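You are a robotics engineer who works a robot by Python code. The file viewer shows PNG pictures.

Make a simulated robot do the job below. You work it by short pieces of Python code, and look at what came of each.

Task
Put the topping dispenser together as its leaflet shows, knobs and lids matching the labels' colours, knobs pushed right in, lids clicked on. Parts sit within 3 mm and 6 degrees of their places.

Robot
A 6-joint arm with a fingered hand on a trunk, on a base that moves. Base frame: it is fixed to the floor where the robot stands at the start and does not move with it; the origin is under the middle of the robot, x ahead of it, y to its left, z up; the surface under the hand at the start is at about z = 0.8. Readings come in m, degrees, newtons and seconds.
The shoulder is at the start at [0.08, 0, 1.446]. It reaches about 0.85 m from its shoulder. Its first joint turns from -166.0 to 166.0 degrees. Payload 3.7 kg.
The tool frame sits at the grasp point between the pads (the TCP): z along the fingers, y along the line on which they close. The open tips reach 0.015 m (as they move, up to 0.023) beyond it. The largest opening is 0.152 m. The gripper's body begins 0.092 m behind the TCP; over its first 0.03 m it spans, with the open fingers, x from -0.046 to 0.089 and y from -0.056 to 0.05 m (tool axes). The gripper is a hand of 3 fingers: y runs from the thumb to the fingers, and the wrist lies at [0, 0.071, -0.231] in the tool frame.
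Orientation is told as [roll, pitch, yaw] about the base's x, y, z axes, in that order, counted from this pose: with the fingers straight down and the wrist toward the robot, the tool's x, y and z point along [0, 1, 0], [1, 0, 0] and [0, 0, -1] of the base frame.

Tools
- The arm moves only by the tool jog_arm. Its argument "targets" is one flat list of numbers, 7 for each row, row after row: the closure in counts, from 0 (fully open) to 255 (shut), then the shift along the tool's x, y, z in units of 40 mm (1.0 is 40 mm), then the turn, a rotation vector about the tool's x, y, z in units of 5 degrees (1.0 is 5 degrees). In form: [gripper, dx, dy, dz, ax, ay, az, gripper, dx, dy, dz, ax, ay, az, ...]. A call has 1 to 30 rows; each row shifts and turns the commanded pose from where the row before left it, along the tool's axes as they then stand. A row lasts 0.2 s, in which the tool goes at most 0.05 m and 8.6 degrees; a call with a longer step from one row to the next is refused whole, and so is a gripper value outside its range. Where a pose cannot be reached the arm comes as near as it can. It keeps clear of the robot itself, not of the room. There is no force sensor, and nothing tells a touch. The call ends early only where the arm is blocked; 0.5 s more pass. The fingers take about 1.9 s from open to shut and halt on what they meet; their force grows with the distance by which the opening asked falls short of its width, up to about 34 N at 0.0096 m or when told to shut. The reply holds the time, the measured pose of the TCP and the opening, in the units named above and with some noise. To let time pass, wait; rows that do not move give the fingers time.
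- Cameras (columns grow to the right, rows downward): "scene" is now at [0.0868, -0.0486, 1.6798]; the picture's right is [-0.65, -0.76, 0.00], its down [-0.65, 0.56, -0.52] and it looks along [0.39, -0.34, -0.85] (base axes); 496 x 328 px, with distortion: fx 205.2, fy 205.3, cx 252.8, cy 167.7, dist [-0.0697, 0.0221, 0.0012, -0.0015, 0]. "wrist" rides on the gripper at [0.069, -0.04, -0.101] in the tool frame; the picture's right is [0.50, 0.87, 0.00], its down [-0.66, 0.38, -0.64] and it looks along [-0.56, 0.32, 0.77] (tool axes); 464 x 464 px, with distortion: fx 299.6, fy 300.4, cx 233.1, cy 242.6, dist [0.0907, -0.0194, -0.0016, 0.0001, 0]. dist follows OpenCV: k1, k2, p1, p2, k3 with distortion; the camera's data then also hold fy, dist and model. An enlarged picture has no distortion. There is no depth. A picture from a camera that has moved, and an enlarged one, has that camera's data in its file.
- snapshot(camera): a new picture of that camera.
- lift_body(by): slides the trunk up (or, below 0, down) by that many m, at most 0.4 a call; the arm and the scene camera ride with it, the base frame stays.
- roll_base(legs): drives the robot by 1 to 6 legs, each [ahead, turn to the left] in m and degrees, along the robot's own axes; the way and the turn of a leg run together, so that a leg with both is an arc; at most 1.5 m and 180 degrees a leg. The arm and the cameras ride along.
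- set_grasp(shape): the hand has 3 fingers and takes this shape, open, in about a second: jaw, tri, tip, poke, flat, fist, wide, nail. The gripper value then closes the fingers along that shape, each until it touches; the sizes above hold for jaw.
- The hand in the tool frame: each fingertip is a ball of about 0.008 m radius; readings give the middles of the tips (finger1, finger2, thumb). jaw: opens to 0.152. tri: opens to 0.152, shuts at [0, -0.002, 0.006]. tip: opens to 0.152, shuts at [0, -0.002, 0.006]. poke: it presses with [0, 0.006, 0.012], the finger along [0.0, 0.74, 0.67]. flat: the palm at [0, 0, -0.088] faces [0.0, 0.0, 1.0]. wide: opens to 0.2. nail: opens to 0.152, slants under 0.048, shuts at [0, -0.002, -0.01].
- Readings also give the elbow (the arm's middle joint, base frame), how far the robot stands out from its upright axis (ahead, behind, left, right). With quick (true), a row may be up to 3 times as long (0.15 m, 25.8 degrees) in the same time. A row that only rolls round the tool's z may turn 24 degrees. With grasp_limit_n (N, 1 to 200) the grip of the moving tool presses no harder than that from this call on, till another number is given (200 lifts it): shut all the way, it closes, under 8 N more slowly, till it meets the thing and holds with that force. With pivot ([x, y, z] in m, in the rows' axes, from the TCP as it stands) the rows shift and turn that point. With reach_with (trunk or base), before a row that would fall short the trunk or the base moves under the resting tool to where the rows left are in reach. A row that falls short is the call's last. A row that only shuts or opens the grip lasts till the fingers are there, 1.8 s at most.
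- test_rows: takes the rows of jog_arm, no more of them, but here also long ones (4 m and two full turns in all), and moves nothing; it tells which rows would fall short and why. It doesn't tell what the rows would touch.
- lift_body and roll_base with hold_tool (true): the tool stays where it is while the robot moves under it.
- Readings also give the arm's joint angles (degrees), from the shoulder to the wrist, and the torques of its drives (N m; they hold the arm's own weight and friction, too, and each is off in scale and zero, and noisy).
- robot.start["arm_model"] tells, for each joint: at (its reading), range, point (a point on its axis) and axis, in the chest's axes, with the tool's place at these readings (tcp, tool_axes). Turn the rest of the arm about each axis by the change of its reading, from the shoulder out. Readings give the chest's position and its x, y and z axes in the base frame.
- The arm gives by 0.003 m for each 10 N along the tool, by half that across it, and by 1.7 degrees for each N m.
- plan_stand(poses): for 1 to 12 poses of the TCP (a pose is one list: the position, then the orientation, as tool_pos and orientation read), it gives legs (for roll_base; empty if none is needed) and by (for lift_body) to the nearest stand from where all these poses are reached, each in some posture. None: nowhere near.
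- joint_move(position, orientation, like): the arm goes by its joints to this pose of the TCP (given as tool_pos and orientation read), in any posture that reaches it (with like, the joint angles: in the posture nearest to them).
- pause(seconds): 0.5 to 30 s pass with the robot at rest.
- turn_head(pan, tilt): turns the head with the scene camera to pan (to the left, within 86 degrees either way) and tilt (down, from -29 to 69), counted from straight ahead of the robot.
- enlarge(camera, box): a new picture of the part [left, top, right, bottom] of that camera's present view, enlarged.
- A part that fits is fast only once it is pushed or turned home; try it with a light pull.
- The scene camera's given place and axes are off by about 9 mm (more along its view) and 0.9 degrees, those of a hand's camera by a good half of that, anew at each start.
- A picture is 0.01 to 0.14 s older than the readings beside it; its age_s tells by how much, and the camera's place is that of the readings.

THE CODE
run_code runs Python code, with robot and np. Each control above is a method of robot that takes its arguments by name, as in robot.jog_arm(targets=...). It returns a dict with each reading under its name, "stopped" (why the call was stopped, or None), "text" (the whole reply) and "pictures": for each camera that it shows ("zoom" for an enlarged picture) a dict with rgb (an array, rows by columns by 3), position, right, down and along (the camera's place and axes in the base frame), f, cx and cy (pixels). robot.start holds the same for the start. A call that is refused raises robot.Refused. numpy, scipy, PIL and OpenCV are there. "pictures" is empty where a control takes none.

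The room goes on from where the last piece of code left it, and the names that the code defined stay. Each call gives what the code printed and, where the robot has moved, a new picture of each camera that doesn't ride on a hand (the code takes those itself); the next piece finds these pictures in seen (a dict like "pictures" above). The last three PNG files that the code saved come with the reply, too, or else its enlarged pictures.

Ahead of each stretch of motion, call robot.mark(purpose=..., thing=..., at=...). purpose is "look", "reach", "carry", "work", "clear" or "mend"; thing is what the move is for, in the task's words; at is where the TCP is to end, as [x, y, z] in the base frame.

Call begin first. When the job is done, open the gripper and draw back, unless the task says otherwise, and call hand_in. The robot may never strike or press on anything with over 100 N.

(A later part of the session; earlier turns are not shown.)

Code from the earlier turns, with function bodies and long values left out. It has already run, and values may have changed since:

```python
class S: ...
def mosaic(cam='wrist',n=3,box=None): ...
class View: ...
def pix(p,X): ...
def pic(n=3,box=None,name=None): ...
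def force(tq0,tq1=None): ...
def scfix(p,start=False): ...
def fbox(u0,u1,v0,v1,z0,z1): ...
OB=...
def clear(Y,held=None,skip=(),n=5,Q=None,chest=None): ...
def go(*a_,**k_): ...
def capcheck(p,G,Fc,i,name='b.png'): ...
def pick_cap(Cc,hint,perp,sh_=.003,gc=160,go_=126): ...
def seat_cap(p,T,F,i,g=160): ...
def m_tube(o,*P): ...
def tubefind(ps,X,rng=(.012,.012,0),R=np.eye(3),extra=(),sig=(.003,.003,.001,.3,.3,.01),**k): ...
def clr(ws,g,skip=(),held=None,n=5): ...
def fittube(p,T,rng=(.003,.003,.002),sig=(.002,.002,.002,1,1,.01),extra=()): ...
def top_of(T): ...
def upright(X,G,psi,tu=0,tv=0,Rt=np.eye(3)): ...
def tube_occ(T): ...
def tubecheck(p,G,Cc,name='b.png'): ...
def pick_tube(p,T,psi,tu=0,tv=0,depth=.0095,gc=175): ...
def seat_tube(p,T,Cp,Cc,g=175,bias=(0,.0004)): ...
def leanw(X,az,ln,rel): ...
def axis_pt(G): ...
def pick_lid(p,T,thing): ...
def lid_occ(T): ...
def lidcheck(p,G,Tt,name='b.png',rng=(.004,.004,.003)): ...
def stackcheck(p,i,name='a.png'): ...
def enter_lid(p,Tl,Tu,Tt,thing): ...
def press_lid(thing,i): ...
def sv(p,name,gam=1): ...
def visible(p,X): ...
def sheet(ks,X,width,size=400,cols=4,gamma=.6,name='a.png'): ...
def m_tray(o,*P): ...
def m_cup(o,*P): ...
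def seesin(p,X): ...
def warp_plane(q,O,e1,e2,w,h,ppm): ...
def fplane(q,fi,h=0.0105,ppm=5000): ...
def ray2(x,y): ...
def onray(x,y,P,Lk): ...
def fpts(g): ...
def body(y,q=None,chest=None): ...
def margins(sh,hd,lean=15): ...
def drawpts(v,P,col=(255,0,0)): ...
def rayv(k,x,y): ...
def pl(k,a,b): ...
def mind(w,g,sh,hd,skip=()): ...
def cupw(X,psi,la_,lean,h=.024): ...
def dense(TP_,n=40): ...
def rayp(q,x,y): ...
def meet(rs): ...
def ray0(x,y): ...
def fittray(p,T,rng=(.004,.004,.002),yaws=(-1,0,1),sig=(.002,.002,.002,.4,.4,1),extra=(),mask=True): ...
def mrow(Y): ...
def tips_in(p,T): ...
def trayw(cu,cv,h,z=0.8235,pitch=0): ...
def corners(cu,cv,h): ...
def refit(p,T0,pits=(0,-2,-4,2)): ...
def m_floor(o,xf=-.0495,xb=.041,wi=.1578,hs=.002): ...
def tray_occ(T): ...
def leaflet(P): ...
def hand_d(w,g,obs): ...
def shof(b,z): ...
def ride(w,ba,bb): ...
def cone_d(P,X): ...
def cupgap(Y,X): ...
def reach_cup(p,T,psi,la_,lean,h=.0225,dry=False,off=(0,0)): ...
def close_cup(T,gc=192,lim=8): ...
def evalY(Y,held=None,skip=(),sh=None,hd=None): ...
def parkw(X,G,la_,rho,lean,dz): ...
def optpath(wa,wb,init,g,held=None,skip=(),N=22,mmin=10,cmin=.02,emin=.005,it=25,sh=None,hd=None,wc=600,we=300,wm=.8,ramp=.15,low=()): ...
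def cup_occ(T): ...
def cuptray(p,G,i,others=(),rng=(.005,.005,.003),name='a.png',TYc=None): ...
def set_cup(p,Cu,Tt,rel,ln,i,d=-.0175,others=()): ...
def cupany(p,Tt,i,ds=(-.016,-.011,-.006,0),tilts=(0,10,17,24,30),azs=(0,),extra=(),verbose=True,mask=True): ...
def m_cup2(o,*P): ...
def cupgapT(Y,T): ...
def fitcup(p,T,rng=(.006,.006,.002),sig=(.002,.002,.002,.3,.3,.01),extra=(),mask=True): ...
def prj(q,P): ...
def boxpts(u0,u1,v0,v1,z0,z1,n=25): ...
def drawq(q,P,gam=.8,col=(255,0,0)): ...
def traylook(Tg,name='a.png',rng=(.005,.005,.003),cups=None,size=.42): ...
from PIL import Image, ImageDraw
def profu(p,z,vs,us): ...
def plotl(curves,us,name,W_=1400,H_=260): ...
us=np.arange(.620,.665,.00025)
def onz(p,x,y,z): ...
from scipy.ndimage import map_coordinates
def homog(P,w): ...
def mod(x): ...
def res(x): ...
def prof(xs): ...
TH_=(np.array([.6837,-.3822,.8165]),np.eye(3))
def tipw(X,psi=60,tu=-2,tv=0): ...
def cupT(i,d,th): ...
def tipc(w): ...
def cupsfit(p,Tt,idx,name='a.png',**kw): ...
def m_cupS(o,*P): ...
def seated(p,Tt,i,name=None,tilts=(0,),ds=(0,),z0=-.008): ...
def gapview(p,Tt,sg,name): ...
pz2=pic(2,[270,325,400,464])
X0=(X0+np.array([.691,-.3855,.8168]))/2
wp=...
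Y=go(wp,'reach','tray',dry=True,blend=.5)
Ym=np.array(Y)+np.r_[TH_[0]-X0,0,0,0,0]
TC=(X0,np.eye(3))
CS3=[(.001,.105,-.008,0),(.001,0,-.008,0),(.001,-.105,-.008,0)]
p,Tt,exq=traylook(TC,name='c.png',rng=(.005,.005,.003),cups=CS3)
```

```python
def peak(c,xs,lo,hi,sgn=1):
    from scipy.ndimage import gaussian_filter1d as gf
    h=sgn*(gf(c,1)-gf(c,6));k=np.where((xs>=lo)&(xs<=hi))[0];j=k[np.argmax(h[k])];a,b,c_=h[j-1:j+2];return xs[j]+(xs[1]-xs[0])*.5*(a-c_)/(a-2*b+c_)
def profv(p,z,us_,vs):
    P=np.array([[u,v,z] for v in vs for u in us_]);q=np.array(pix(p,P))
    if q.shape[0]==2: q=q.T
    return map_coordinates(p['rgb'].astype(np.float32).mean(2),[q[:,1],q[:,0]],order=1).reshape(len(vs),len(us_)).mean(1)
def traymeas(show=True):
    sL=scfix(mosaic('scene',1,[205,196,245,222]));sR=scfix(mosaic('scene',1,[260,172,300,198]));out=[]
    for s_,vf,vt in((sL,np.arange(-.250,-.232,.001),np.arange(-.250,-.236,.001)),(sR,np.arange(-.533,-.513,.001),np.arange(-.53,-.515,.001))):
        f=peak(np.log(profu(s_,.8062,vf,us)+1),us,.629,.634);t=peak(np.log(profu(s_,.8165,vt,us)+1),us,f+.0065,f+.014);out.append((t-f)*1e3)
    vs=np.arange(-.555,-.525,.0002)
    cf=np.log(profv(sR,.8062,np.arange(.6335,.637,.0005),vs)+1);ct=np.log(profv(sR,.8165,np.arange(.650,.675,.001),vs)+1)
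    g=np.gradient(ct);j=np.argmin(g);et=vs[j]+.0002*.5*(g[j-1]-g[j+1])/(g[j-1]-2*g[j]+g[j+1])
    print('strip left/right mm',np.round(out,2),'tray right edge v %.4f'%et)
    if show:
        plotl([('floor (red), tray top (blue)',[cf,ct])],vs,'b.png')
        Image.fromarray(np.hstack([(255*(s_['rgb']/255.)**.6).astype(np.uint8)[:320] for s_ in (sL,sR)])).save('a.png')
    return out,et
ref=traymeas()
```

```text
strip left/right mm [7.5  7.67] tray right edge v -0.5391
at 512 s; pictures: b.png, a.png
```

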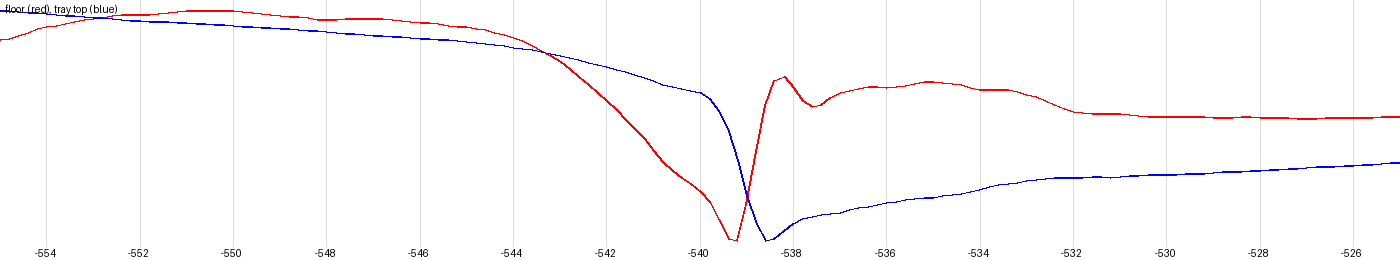

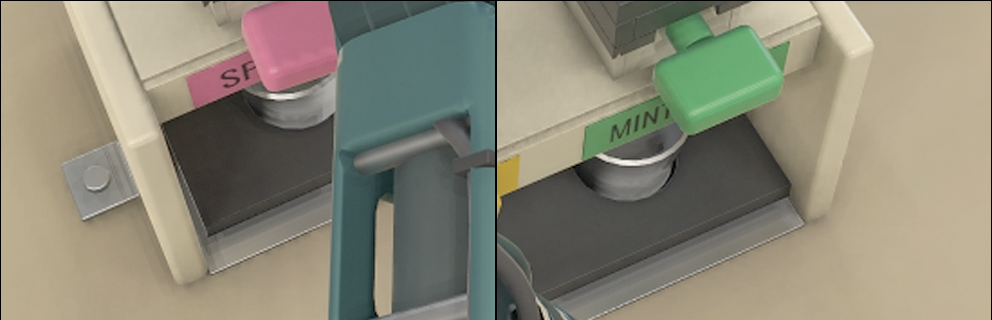

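```python
def fall(c,xs,lo,hi):
    g=np.gradient(c);k=np.where((xs>=lo)&(xs<=hi))[0];j=k[np.argmin(g[k])];return xs[j]+(xs[1]-xs[0])*.5*(g[j-1]-g[j+1])/(g[j-1]-2*g[j]+g[j+1])
def traymeas(show=False):
    sL=scfix(mosaic('scene',1,[205,196,245,222]));sR=scfix(mosaic('scene',1,[260,172,300,198]));out=[];cu=[]
    for s_,vf,vt in((sL,np.arange(-.250,-.232,.001),np.arange(-.250,-.236,.001)),(sR,np.arange(-.533,-.513,.001),np.arange(-.53,-.515,.001))):
        f=peak(np.log(profu(s_,.8062,vf,us)+1),us,.629,.634);c=np.log(profu(s_,.8165,vt,us)+1);cu.append(c);t=fall(c,us,f+.001,f+.012);t2=peak(c,us,t+.002,t+.006);out.append(((t-f)*1e3+4.1,(t2-f)*1e3))
    vs=np.arange(-.555,-.525,.0002)
    cf=np.log(profv(sR,.8062,np.arange(.6335,.636,.0005),vs)+1);ct=np.log(profv(sR,.8165,np.arange(.650,.675,.001),vs)+1)
    et=fall(ct,vs,-.545,-.53);ef=peak(cf,vs,-.542,-.536,-1)
    print('strip left',np.round(out[0],2),'right',np.round(out[1],2),'right gap %.2f'%((et-ef)*1e3))
    Image.fromarray(np.hstack([(255*(s_['rgb']/255.)**.6).astype(np.uint8)[:320] for s_ in (sL,sR)])).save('a.png')
    if show: plotl([('top',cu)],us,'b.png')
    return out,et-ef
ref=traymeas()
tp=np.array([-.0342,.0121,.0133]);X4=tipc(S.w)-tp;tq=S.r['joint torques']
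wp=[np.r_[tipw(X4+[-.031,.0112,.0115],60,1.5),0,.002],np.r_[tipw(X4+[-.0312,.0108,.0090],60,1.5),0,.0015],np.r_[tipw(X4+[-.0355,.0125,.0090],60,1.5),0,.001]]
r=go(wp,'work','tray',blend=.3);print(force(tq))
p,Tt,exq=traylook((X4,np.eye(3)),name='c.png',rng=(.005,.004,.003),cups=CS3)
m=traymeas(True)
```

```text
strip left [12.3  12.24] right [12.48 12.42] right gap 0.27
rows 9 ikerr 0.0000 margins [140.  76.  64. 125.  20.  85.] maxstep [0. 0. 1. 0. 0. 0.] elbow minz 1.07 qend [ 24.  10.  82. -39. -94. -87.]
elbow x min 0.168
cmd [ 0.548  -0.3735  0.8143 60.      1.5     0.    ] meas-cmd mm/deg [-5.2  2.4  0.3  0.1 -0.2  0.1] width 0.1997 q [ 24.    9.8  82.8 -39.5 -94.5 -87.1] 
tips [[0.0939, 0.054, -0.009], [-0.0949, 0.055, -0.009], [-0.0004, -0.1089, -0.0113]] chest [ 0.1713 -0.1601  1.3975] tq [0.6, 6.84, 1.91, 6.09, -0.85, 0.15, -0.06] out [0.496, 0.268, 0.304, 0.314]
[ 1.1 -0.1 -1.1]
fit [ 0.6843 -0.3844  0.816 ] shift mm [-1.5  0.1  0.5] turn [-0.2 -0.1 -0.1] +- [0.4 0.1 0.1 0.  0.1 0.1]  n 372/488 med 0.47
tips [[-197.4, 104.6, 4.7], [-33.2, 11.5, 8.5], [-196.8, -83.7, 6.5]] yaw -0.17 pitch -0.37
strip left [12.26 12.25] right [12.45 12.44] right gap 0.24
at 514 s; pictures: scene, c.png, a.png, b.png
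```

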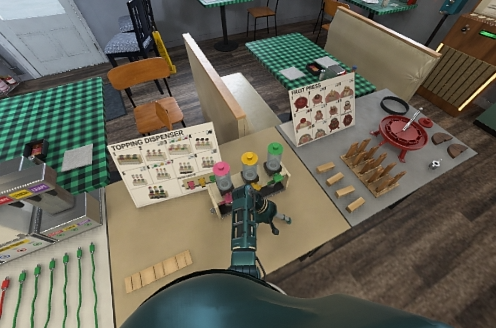

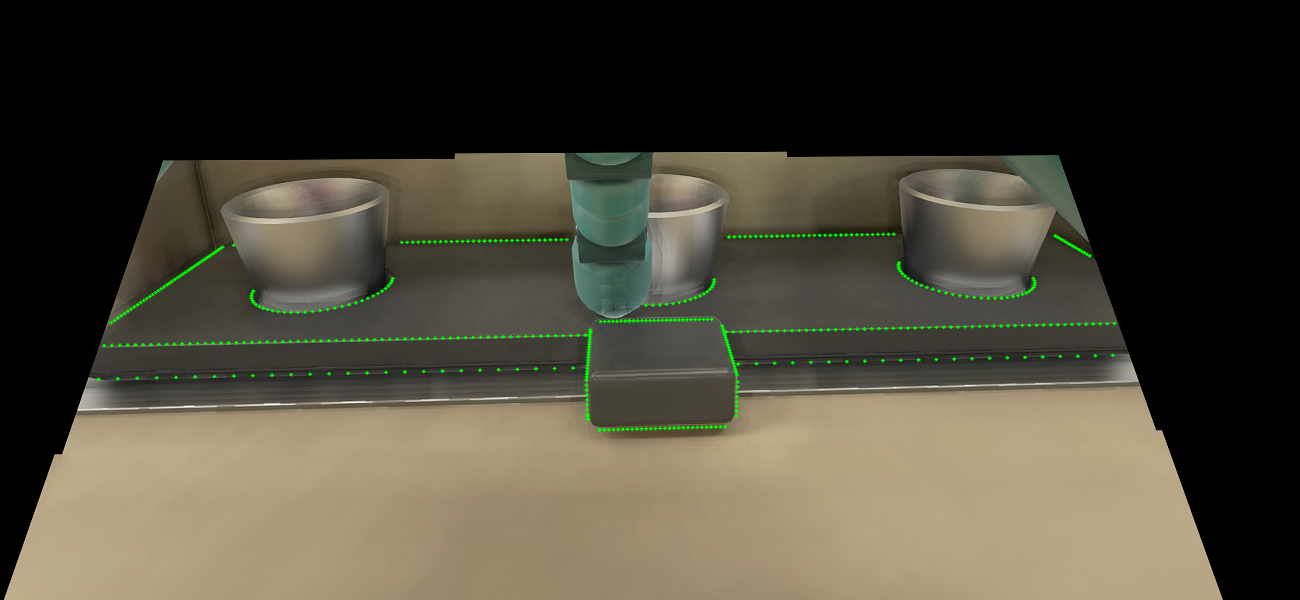

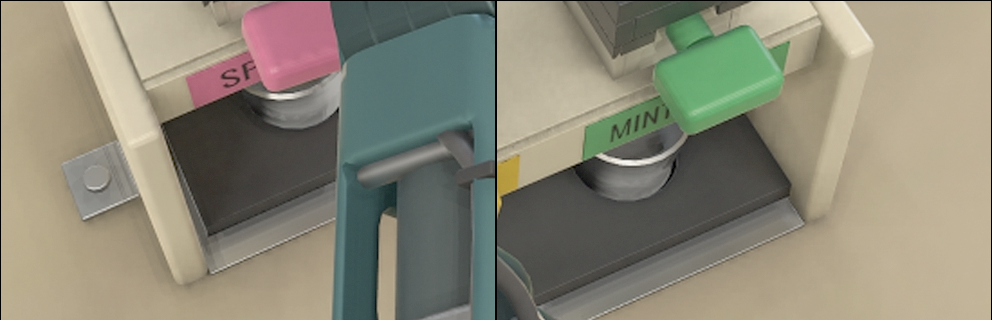

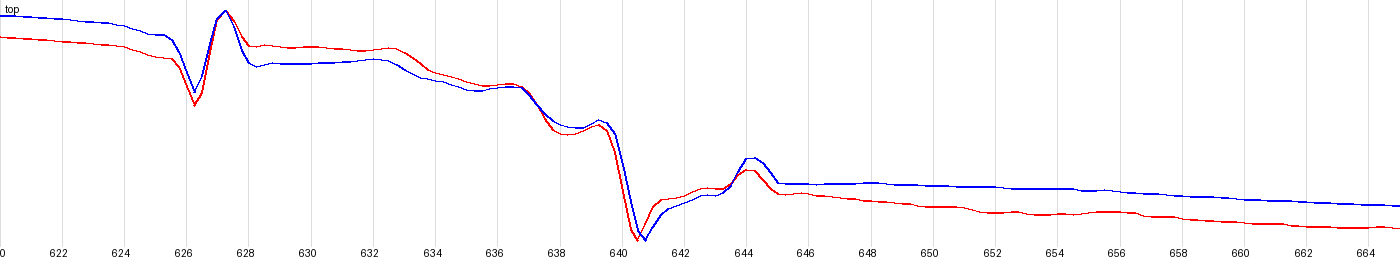

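```python
w=S.w.copy()
r=go([np.r_[w+[-.003,.002,0,0,0,0],0,.001]],'work','tray');print(force(tq))
p,Tt,exq=traylook((X4,np.eye(3)),name='c.png',rng=(.005,.004,.003),cups=CS3)
m=traymeas(True)
```

```text
rows 6 ikerr 0.0000 margins [140.  76.  64. 125.  20.  85.] maxstep [0. 0. 0. 0. 0. 0.] elbow minz 1.07 qend [ 24.  10.  83. -39. -95. -87.]
elbow x min 0.165
cmd [ 0.545  -0.3715  0.8143 60.      1.5     0.    ] meas-cmd mm/deg [-4.6  1.7 -0.2  0.1 -0.2  0.1] width 0.1997 q [ 24.    9.1  84.1 -39.5 -94.8 -87.4] 
tips [[0.0939, 0.054, -0.009], [-0.0949, 0.055, -0.009], [-0.0004, -0.1089, -0.0113]] chest [ 0.1714 -0.1601  1.3975] tq [-0.01, 6.09, 1.88, 5.94, -0.82, -0.06, -0.02] out [0.493, 0.268, 0.304, 0.313]
[ 1.  -0.7 -0.1]
fit [ 0.6849 -0.3826  0.8154] shift mm [-0.4  0.6 -0.2] turn [-0.2 -0.3 -0. ] +- [0.3 0.1 0.1 0.  0.1 0.1]  n 349/502 med 0.28
tips [[-200.5, 106.6, 6.8], [-36.5, 13.0, 10.0], [-200.3, -81.7, 8.5]] yaw 0.05 pitch -0.04
strip left [12.28 12.25] right [12.44 12.45] right gap 0.20
at 515 s; pictures: scene, c.png, a.png, b.png
```

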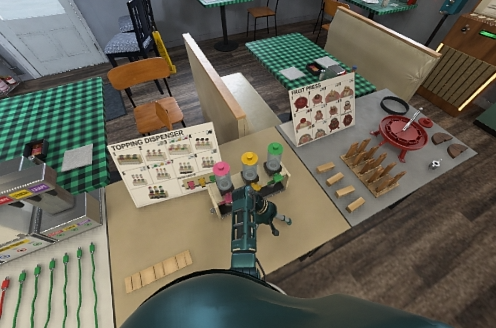

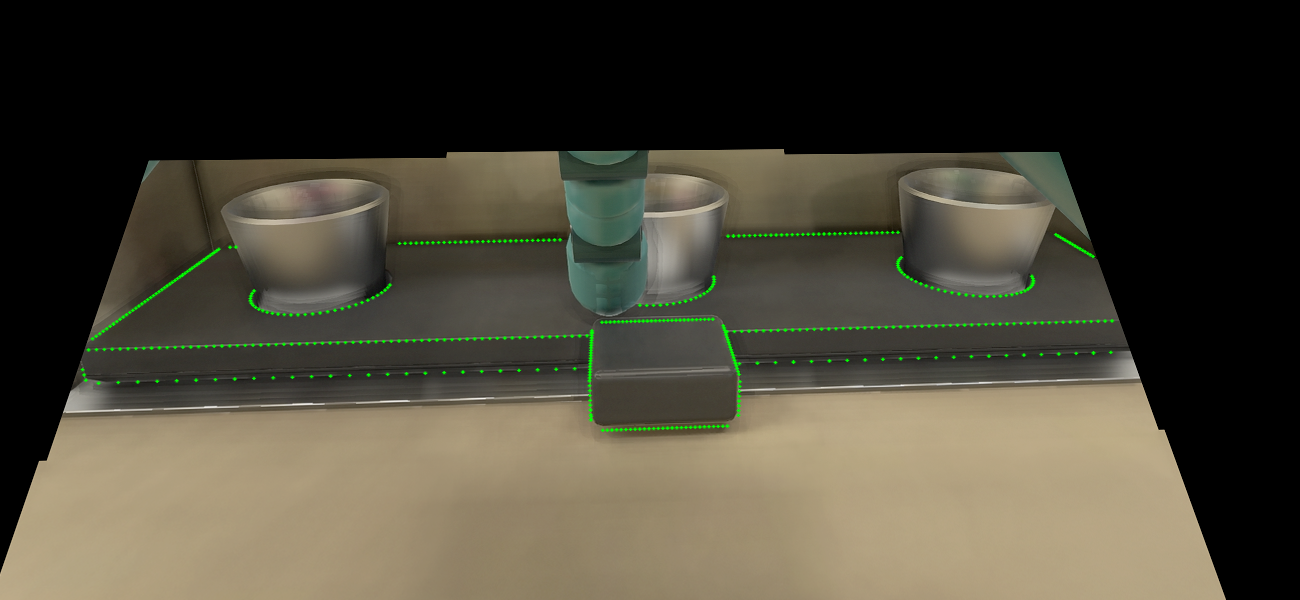

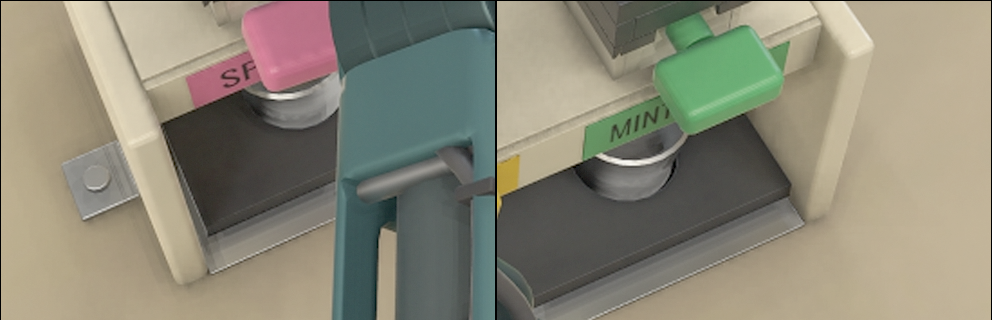

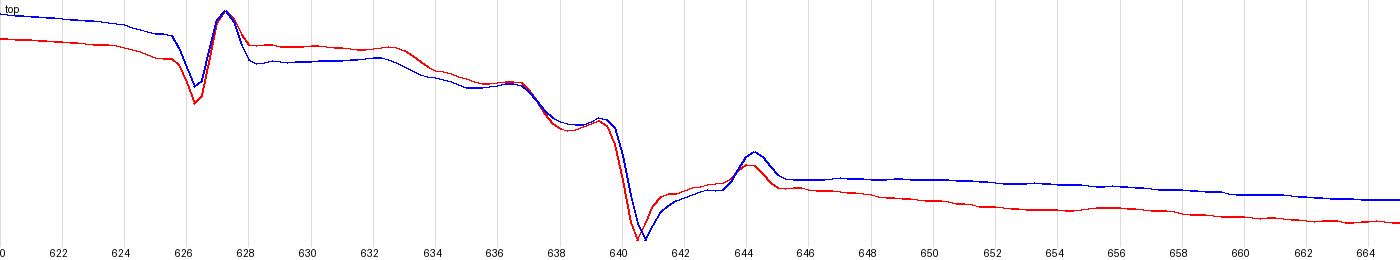

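```python
pz2=pic(1,[195,330,275,410])
v=View(pz2,Tt[0]+Tt[1]@[-.04,.012,.005],.05,size=900,gamma=.6);v.save('a.png')
print(p['S']['tips'],S.r['fingertips'])
print(force(tq))
r=robot.snapshot(camera='wrist');print(r['text'])
```

```text
[[ 0.0939  0.054  -0.009 ]
 [-0.0949  0.055  -0.009 ]
 [-0.0004 -0.1089 -0.0113]] [[0.0939, 0.054, -0.009], [-0.0949, 0.055, -0.009], [-0.0004, -0.1089, -0.0113]]
[ 1.  -0.7 -0.1]
taken
at 515 s; pictures: a.png
```

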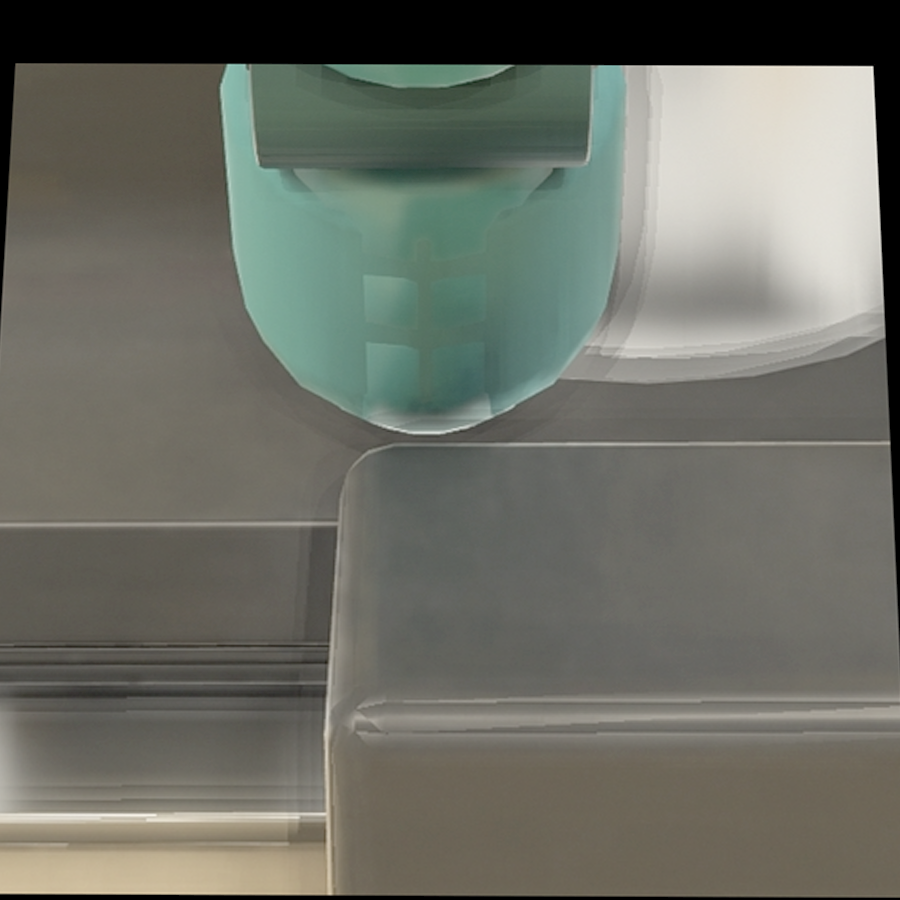

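```python
w=S.w.copy()
r=go([np.r_[w+[.0003,0,-.0025,0,0,0],0,.001],np.r_[w+[-.002,.0014,-.0028,0,0,0],0,.001]],'work','tray',blend=.3);print(force(tq))
p,Tt,exq=traylook((X4,np.eye(3)),name='c.png',rng=(.005,.004,.003),cups=CS3)
m=traymeas()
pz2=pic(1,[195,330,275,410]);View(pz2,Tt[0]+Tt[1]@[-.04,.012,.005],.05,size=600,gamma=.6).save('b.png')
```

```text
rows 6 ikerr 0.0000 margins [140.  75.  64. 125.  20.  85.] maxstep [0. 0. 0. 0. 0. 0.] elbow minz 1.07 qend [ 24.   9.  83. -39. -94. -87.]
elbow x min 0.163
cmd [ 0.543  -0.3701  0.8115 60.      1.5     0.    ] meas-cmd mm/deg [-4.6  0.1  1.2 -0.1  0.2 -0.1] width 0.1996 q [ 24.1   8.7  84.1 -39.3 -94.3 -86.9] 
tips [[0.0939, 0.054, -0.009], [-0.0945, 0.0542, -0.0092], [-0.0004, -0.1089, -0.0113]] chest [ 0.1713 -0.1601  1.3976] tq [0.64, 4.07, 1.39, 5.3, -0.74, -0.63, -0.32] out [0.491, 0.268, 0.304, 0.312]
[ 3.9 -1.7  0.2]
fit [ 0.6822 -0.3825  0.8145] shift mm [ 0.2  0.2 -0.2] turn [-0.1  0.3  0.2] +- [0.3 0.1 0.1 0.  0.1 0.1]  n 373/503 med 0.47
tips [[-198.6, 107.7, 3.6], [-35.8, 13.0, 8.7], [-199.2, -80.5, 5.6]] yaw 0.26 pitch -0.19
strip left [9.26 9.22] right [10.79 10.73] right gap 0.64
at 517 s; pictures: scene, c.png, a.png, b.png
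```

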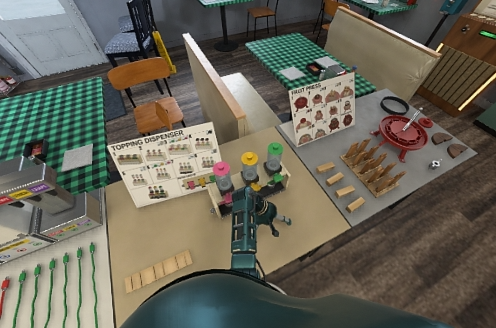

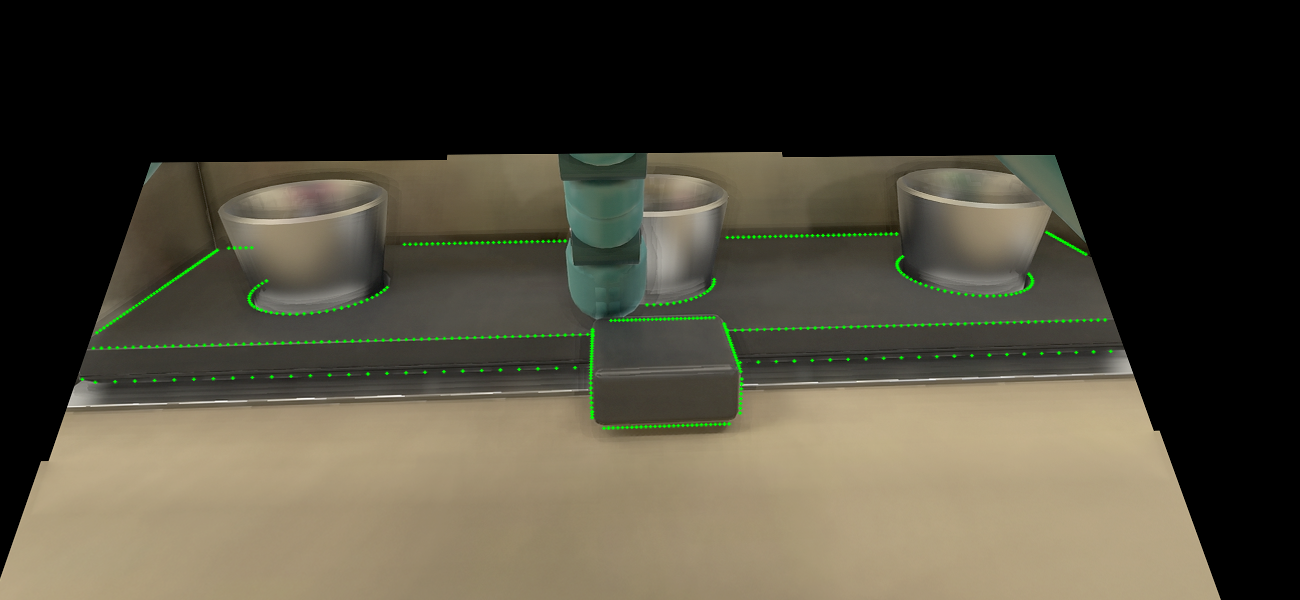

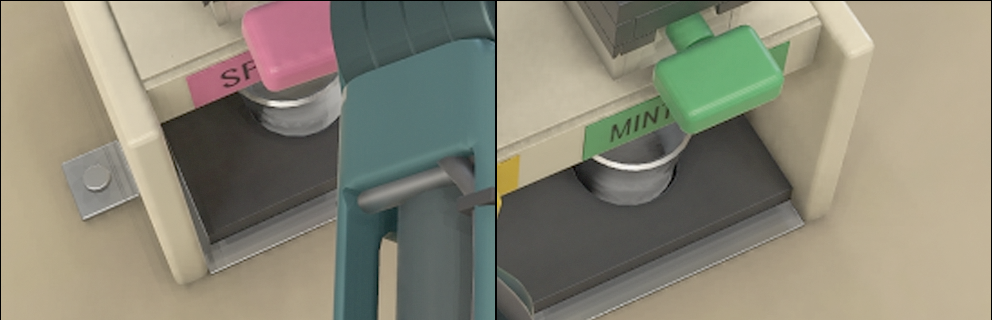

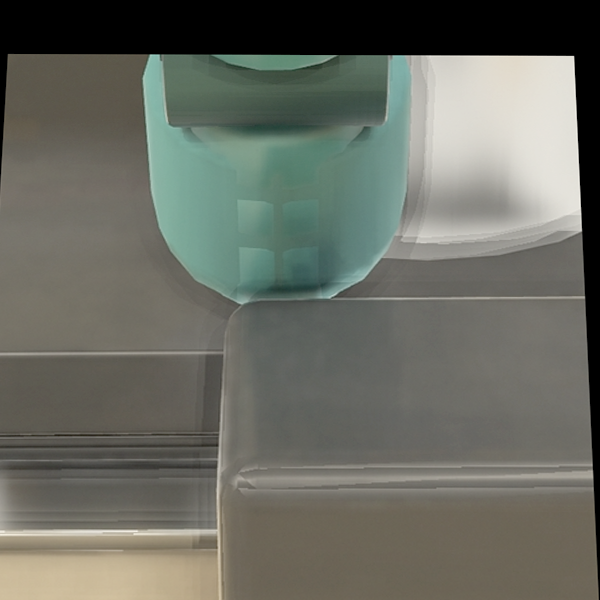

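```python
w=S.w.copy()
r=go([np.r_[w+[-.0002,.002,0,0,0,0],0,.001]],'work','tray');print(force(tq))
p,Tt,exq=traylook((X4-[.002,0,0],np.eye(3)),name='c.png',rng=(.005,.004,.003),cups=CS3)
m=traymeas()
pz2=pic(1,[195,330,275,410]);View(pz2,Tt[0]+Tt[1]@[-.04,.012,.005],.05,size=600,gamma=.6).save('b.png')
```

```text
rows 5 ikerr 0.0000 margins [140.  75.  64. 125.  20.  85.] maxstep [0. 0. 0. 0. 0. 0.] elbow minz 1.07 qend [ 24.   9.  83. -39. -95. -86.]
elbow x min 0.162
cmd [ 0.5428 -0.3681  0.8115 60.      1.5     0.    ] meas-cmd mm/deg [-6.8  1.5 -1.2 -0.  -0.1  0. ] width 0.2 q [ 23.7   8.4  84.2 -39.3 -94.6 -86.6] 
tips [[0.0939, 0.054, -0.009], [-0.0959, 0.0549, -0.0095], [-0.0004, -0.1089, -0.0113]] chest [ 0.1712 -0.1601  1.3975] tq [0.18, 7.06, 1.83, 5.8, -0.93, -0.18, -0.12] out [0.491, 0.268, 0.304, 0.309]
[ 1.7 -0.9 -2.1]
fit [ 0.6816 -0.3823  0.8155] shift mm [-1.8  0.4  0.4] turn [-0.2  0.1  0.2] +- [0.3 0.1 0.1 0.  0.1 0.1]  n 365/488 med 0.53
tips [[-198.9, 109.5, 2.0], [-34.5, 14.7, 6.9], [-199.5, -78.8, 3.7]] yaw 0.14 pitch -0.25
strip left [7.44 7.42] right [8.72 8.64] right gap 1.65
at 518 s; pictures: scene, c.png, a.png, b.png
```

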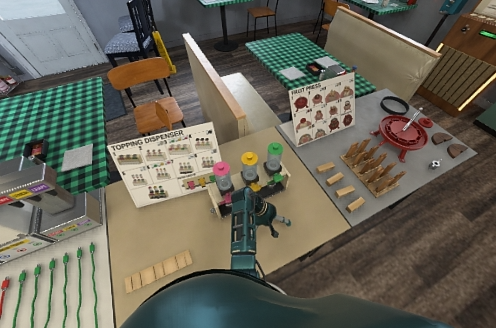

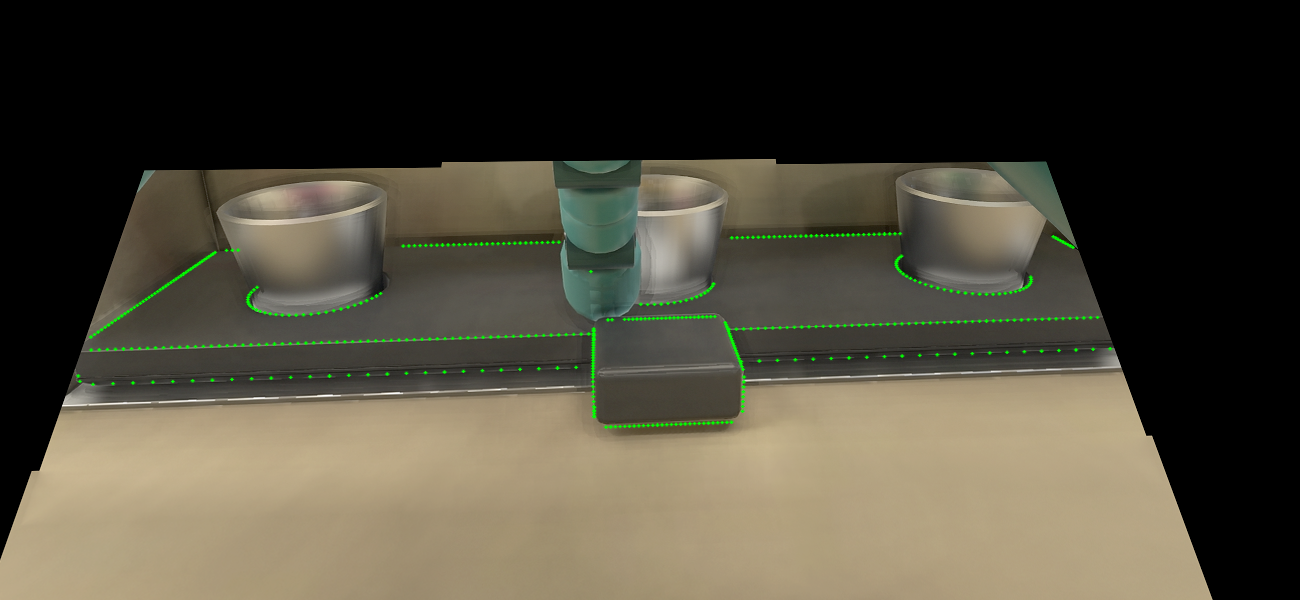

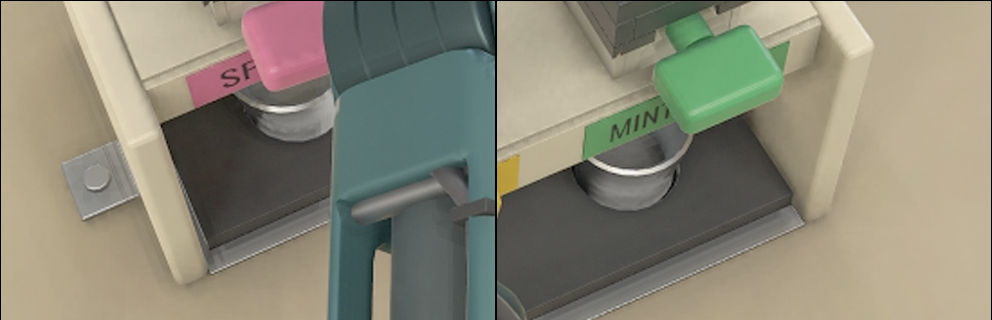

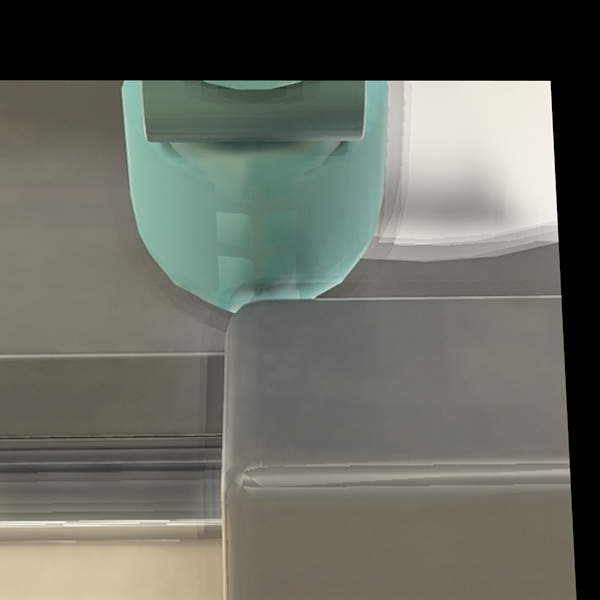

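```python
X5=tipc(S.w)-tips_in(p,Tt)[1]/1e3;print(X5,X4)
X5=np.array([X4[0]-.0043,X4[1]+.0014,X4[2]]);print((tipc(S.w)-X5)*1e3)
t0=tipc(S.w)
wp=[np.r_[tipw(t0+[.0025,-.001,.005],60,1.5),0,.003],np.r_[tipw(X5+[-.038,.012,.021],60,1),0,.008],np.r_[tipw(X5+[-.080,.011,.021],60,-1.5),0,.015],np.r_[tipw(X5+[-.090,.011,.008],60,-2),0,.008],np.r_[tipw(X5+[-.086,.011,.001],60,-2),0,.004]]
Y=go(wp,'mend','tray',dry=True,blend=.4);print(np.array([(tipc(y[:6])-X5)*1e3 for y in Y]).round(1));mrow(Y)
OB['tray']=fbox(.6394,.7194,-.538,-.226,.80,.8165);OB['handle']=fbox(.6074,.6394,-.400,-.364,.80,.8213)
Ym=np.array(Y)+np.r_[np.array([.6794,-.382,.8165])-X5,0,0,0,0];print(cupgapT(Ym,cupT(1,-.0028,0)));clear(Ym[2:],n=5)
```

```text
[ 0.6861 -0.3826  0.8165] [ 0.6923 -0.3858  0.8172]
[-36.4  16.5   6.2]
rows 12 ikerr 0.0000 margins [137.  70.  54. 123.  17.  78.] maxstep [1. 2. 2. 0. 1. 2.] elbow minz 1.06 qend [ 27.   4.  90. -41. -96. -92.]
elbow x min 0.130
[[-36.4  16.5   6.2]
 [-35.7  16.2   7.6]
 [-34.5  15.7  10. ]
 [-35.2  14.4  14.2]
 [-38.3  12.4  19.8]
 [-49.7  11.7  21. ]
 [-63.2  11.4  21. ]
 [-76.6  11.1  20.8]
 [-83.6  11.   16.3]
 [-88.2  11.   10.3]
 [-88.9  11.    6. ]
 [-87.   11.    2.8]
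 [-86.   11.    1. ]]
[20, 20, 19, 19, 18, 17, 16, 16, 17, 18, 18, 19, 19]
[12.5, 11.6, 9.8, 9.2, 10.5, 21.0, 34.0, 47.0, 54.6, 60.2, 61.5, 60.3, 59.6]
clear: ['handle/finger -1@0', 'tray/finger 1@0', 'table/finger 4@10', 'top/finger 26@2', 'k1/finger 31@2']
at 518 s; pictures: none, as the robot has not moved
```

```python
wp[0]=np.r_[tipw(t0+[.004,-.001,.006],60,1.5),0,.003];wp[1]=np.r_[tipw(X5+[-.036,.012,.021],60,1),0,.008]
r=go(wp,'mend','tray',blend=.4)
p,Tt,exq=traylook((X5,np.eye(3)),name='c.png',rng=(.005,.004,.003),cups=CS3)
m=traymeas()
for i in (0,1,2): Ci=seated(p,Tt,i)
```

```text
rows 12 ikerr 0.0000 margins [137.  70.  54. 123.  17.  78.] maxstep [1. 2. 2. 0. 1. 2.] elbow minz 1.06 qend [ 27.   4.  90. -41. -96. -92.]
elbow x min 0.130
cmd [ 0.4927 -0.3736  0.813  60.     -2.      0.    ] meas-cmd mm/deg [-5.6  2.6 -1.  -0.1 -0.3 -0.4] width 0.199 q [ 27.1   3.2  90.5 -41.6 -95.6 -92.2] 
tips [[0.0939, 0.054, -0.009], [-0.0941, 0.0543, -0.0088], [-0.0004, -0.1089, -0.0113]] chest [ 0.1716 -0.1602  1.3975] tq [0.81, 5.88, 1.49, 6.09, -0.74, 0.35, 0.03] out [0.439, 0.268, 0.304, 0.315]
fit [ 0.6807 -0.381   0.8161] shift mm [ 0.8 -0.2  0. ] turn [ 0.1 -0.4  0.3] +- [0.3 0.1 0.1 0.  0.1 0.1]  n 388/544 med 0.23
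tips [[-247.7, 104.5, 7.9], [-85.4, 9.9, 1.1], [-248.4, -83.8, 10.6]] yaw 0.37 pitch 0.00
strip left [7.48 7.43] right [8.71 8.64] right gap 1.57
fit [ 0.6808 -0.2754  0.8075] shift mm [0.2 0.1 0.3] turn [-0.1  0.3 -0. ] +- [1.7 1.1 1.5 2.7 3.4 0. ]  n 27/32 med 0.13
cup 0 foot - recess (mm) [ 0.7  0.6 -8.3] lean [0.3 0.1]
fit [ 0.6776 -0.3793  0.8059] shift mm [-0.2 -0.2 -0.2] turn [ 0.  -0.2  0. ] +- [1.9 1.1 1.8 2.7 3.8 0. ]  n 21/38 med 0.22
cup 1 foot - recess (mm) [ -3.1   1.7 -10.2] lean [-0.2 -0. ]
fit [ 0.6841 -0.487   0.8071] shift mm [ 0.1 -0.1  0.1] turn [0.2 0.  0. ] +- [1.7 1.1 1.5 2.7 3.4 0. ]  n 30/31 med 0.10
cup 2 foot - recess (mm) [ 2.7 -1.  -9.2] lean [ 0.  -0.2]
at 521 s; pictures: scene, c.png, a.png
```

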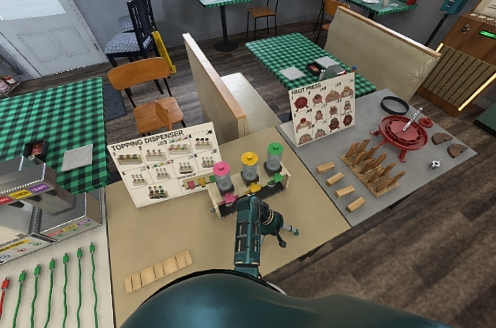

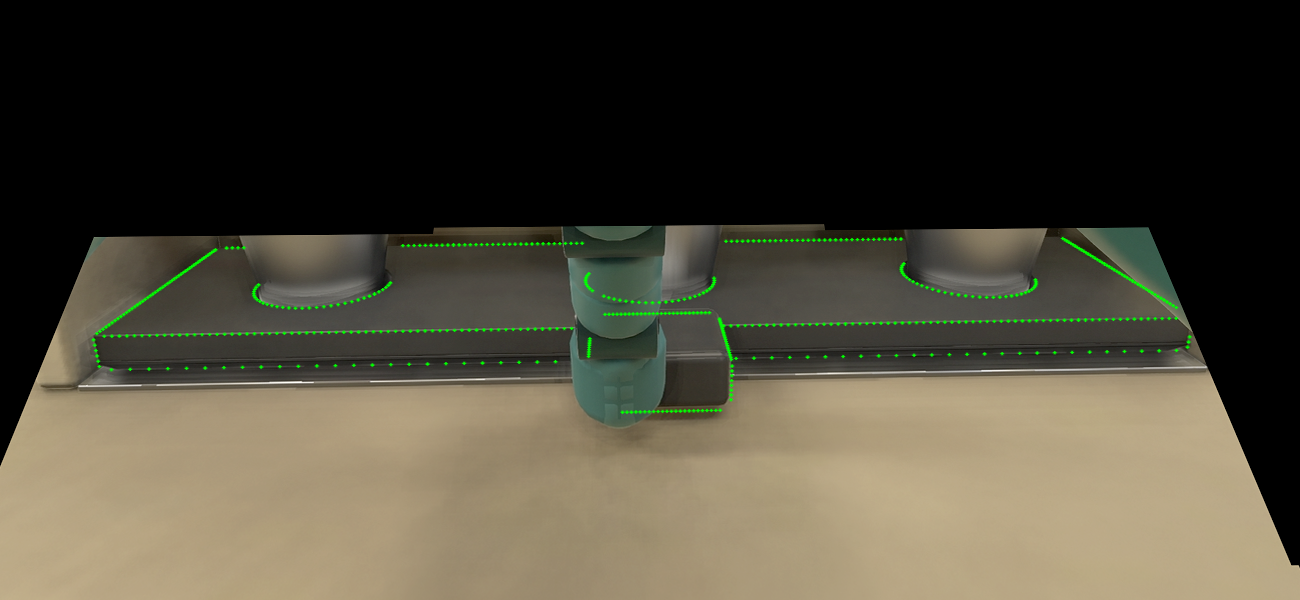

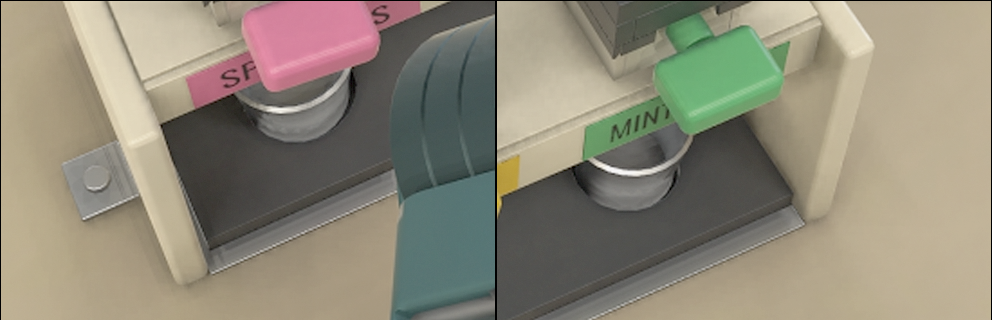

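```python
w=S.w.copy();tq=S.r['joint torques']
r=go([np.r_[w+[.005,0,0,0,0,0],0,.001]],'mend','tray');print(force(tq))
p,Tt,exq=traylook((X5,np.eye(3)),name='c.png',rng=(.005,.004,.003),cups=CS3)
m=traymeas()
```

```text
rows 7 ikerr 0.0000 margins [137.  70.  57. 123.  19.  80.] maxstep [0. 0. 0. 0. 0. 0.] elbow minz 1.06 qend [ 27.   5.  89. -41. -96. -92.]
elbow x min 0.132
cmd [ 0.4977 -0.3736  0.813  60.     -2.      0.    ] meas-cmd mm/deg [-3.9  1.9 -0.3 -0.1 -0.2 -0.4] width 0.199 q [ 26.7   4.1  89.5 -41.5 -95.7 -91.7] 
tips [[0.0939, 0.054, -0.009], [-0.0935, 0.0547, -0.008], [-0.0004, -0.1089, -0.0113]] chest [ 0.1711 -0.1601  1.3975] tq [-0.1, 6.38, 1.6, 5.97, -0.71, 0.47, 0.12] out [0.444, 0.268, 0.304, 0.316]
[-1.2 -0.4  0.4]
fit [ 0.68   -0.3814  0.8164] shift mm [ 1.1 -0.5 -0.3] turn [ 0.1 -0.3  0.3] +- [0.3 0.1 0.1 0.  0.1 0.1]  n 394/529 med 0.22
tips [[-243.1, 103.8, 7.9], [-81.1, 9.9, 0.5], [-243.6, -84.5, 10.6]] yaw 0.35 pitch 0.01
strip left [8.03 8.01] right [9.1 9. ] right gap 1.66
at 522 s; pictures: scene, c.png, a.png
```

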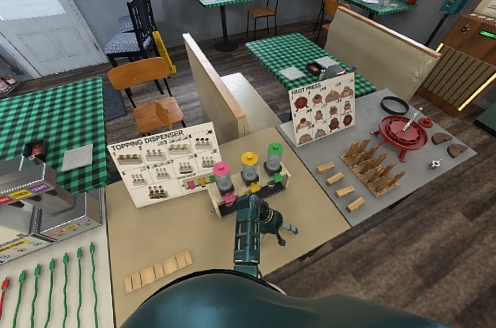

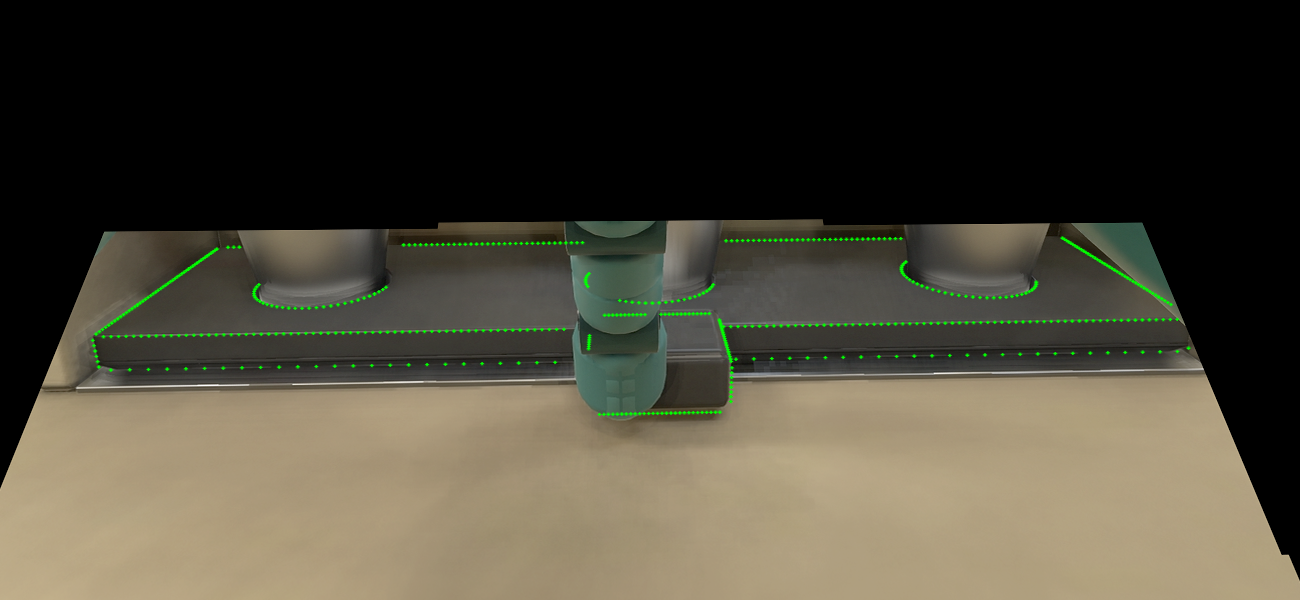

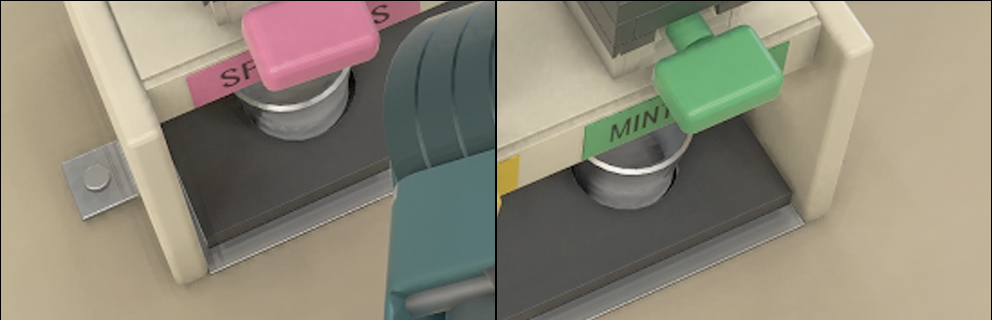

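```python
w=S.w.copy()
r=go([np.r_[w+[.0011,0,0,0,0,0],0,.001]],'mend','tray');print(force(tq))
m=traymeas()
```

```text
rows 4 ikerr 0.0000 margins [137.  71.  58. 123.  19.  80.] maxstep [0. 0. 0. 0. 0. 0.] elbow minz 1.06 qend [ 27.   5.  89. -41. -96. -92.]
elbow x min 0.137
cmd [ 0.4988 -0.3736  0.813  60.     -2.      0.    ] meas-cmd mm/deg [-4.9  2.2  0.7 -0.1 -0.2 -0.4] width 0.1998 q [ 26.5   4.2  89.6 -41.6 -95.9 -91.7] 
tips [[0.0939, 0.054, -0.009], [-0.0956, 0.0548, -0.01], [-0.0004, -0.1089, -0.0113]] chest [ 0.1712 -0.1602  1.3975] tq [0.28, 6.11, 1.53, 5.91, -0.74, 0.1, 0.09] out [0.447, 0.268, 0.304, 0.315]
[-0.3 -0.5 -0.1]
strip left [12.09 12.1 ] right [11.31 11.37] right gap 1.60
at 524 s; pictures: scene, a.png
```

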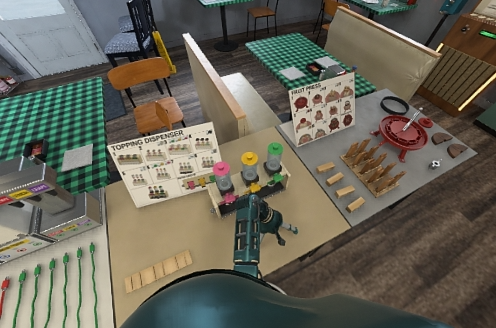

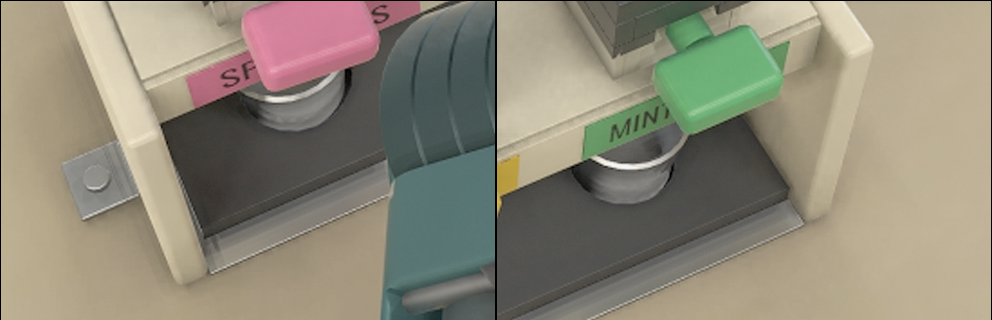

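```python
p,Tt,exq=traylook((X5+[.003,0,0],np.eye(3)),name='c.png',rng=(.005,.004,.003),cups=CS3)
m=traymeas()
print(S.r['text'])
```

```text
fit [ 0.685  -0.3811  0.8157] shift mm [-0.9 -0.2  0.3] turn [ 0.2 -0.3 -0.1] +- [0.3 0.1 0.1 0.  0.1 0.1]  n 411/540 med 0.28
tips [[-246.0, 102.8, 9.0], [-81.4, 9.0, 3.5], [-245.4, -85.4, 11.8]] yaw -0.05 pitch 0.01
strip left [12.08 12.09] right [11.32 11.35] right gap 1.60
clock: 523.6
tool_pos: [0.3614, -0.5012, 0.8137]
orientation: [1.7, 1.5, 42.7]
gripper_width: 0.1998
shape: wide
fingertips: [[0.0939, 0.054, -0.009], [-0.0956, 0.0548, -0.01], [-0.0004, -0.1089, -0.0113]]
joint angles: [26.5, 4.2, 0.0, 89.6, -41.6, -95.9, -91.7]
joint torques: [0.28, 6.11, 1.53, 5.91, -0.74, 0.1, 0.09]
elbow: [0.2348, -0.2681, 1.0591]
joints allow a turn about the tool's z of: [30.0, -70.0]
trunk travel left (down, up): [-0.758, 0.082]
robot x, y, heading: [0.1153, -0.2052, -18.0]
stands out: [0.447, 0.268, 0.304, 0.315]
chest position: [0.116, -0.2038, 1.3975]
chest axes: [[0.9505, -0.3107, 0.0], [0.3107, 0.9505, 0.0001], [-0.0001, -0.0001, 1.0]]
head pan, tilt: [-25.1, 54.9]
at 524 s; pictures: c.png, a.png
```

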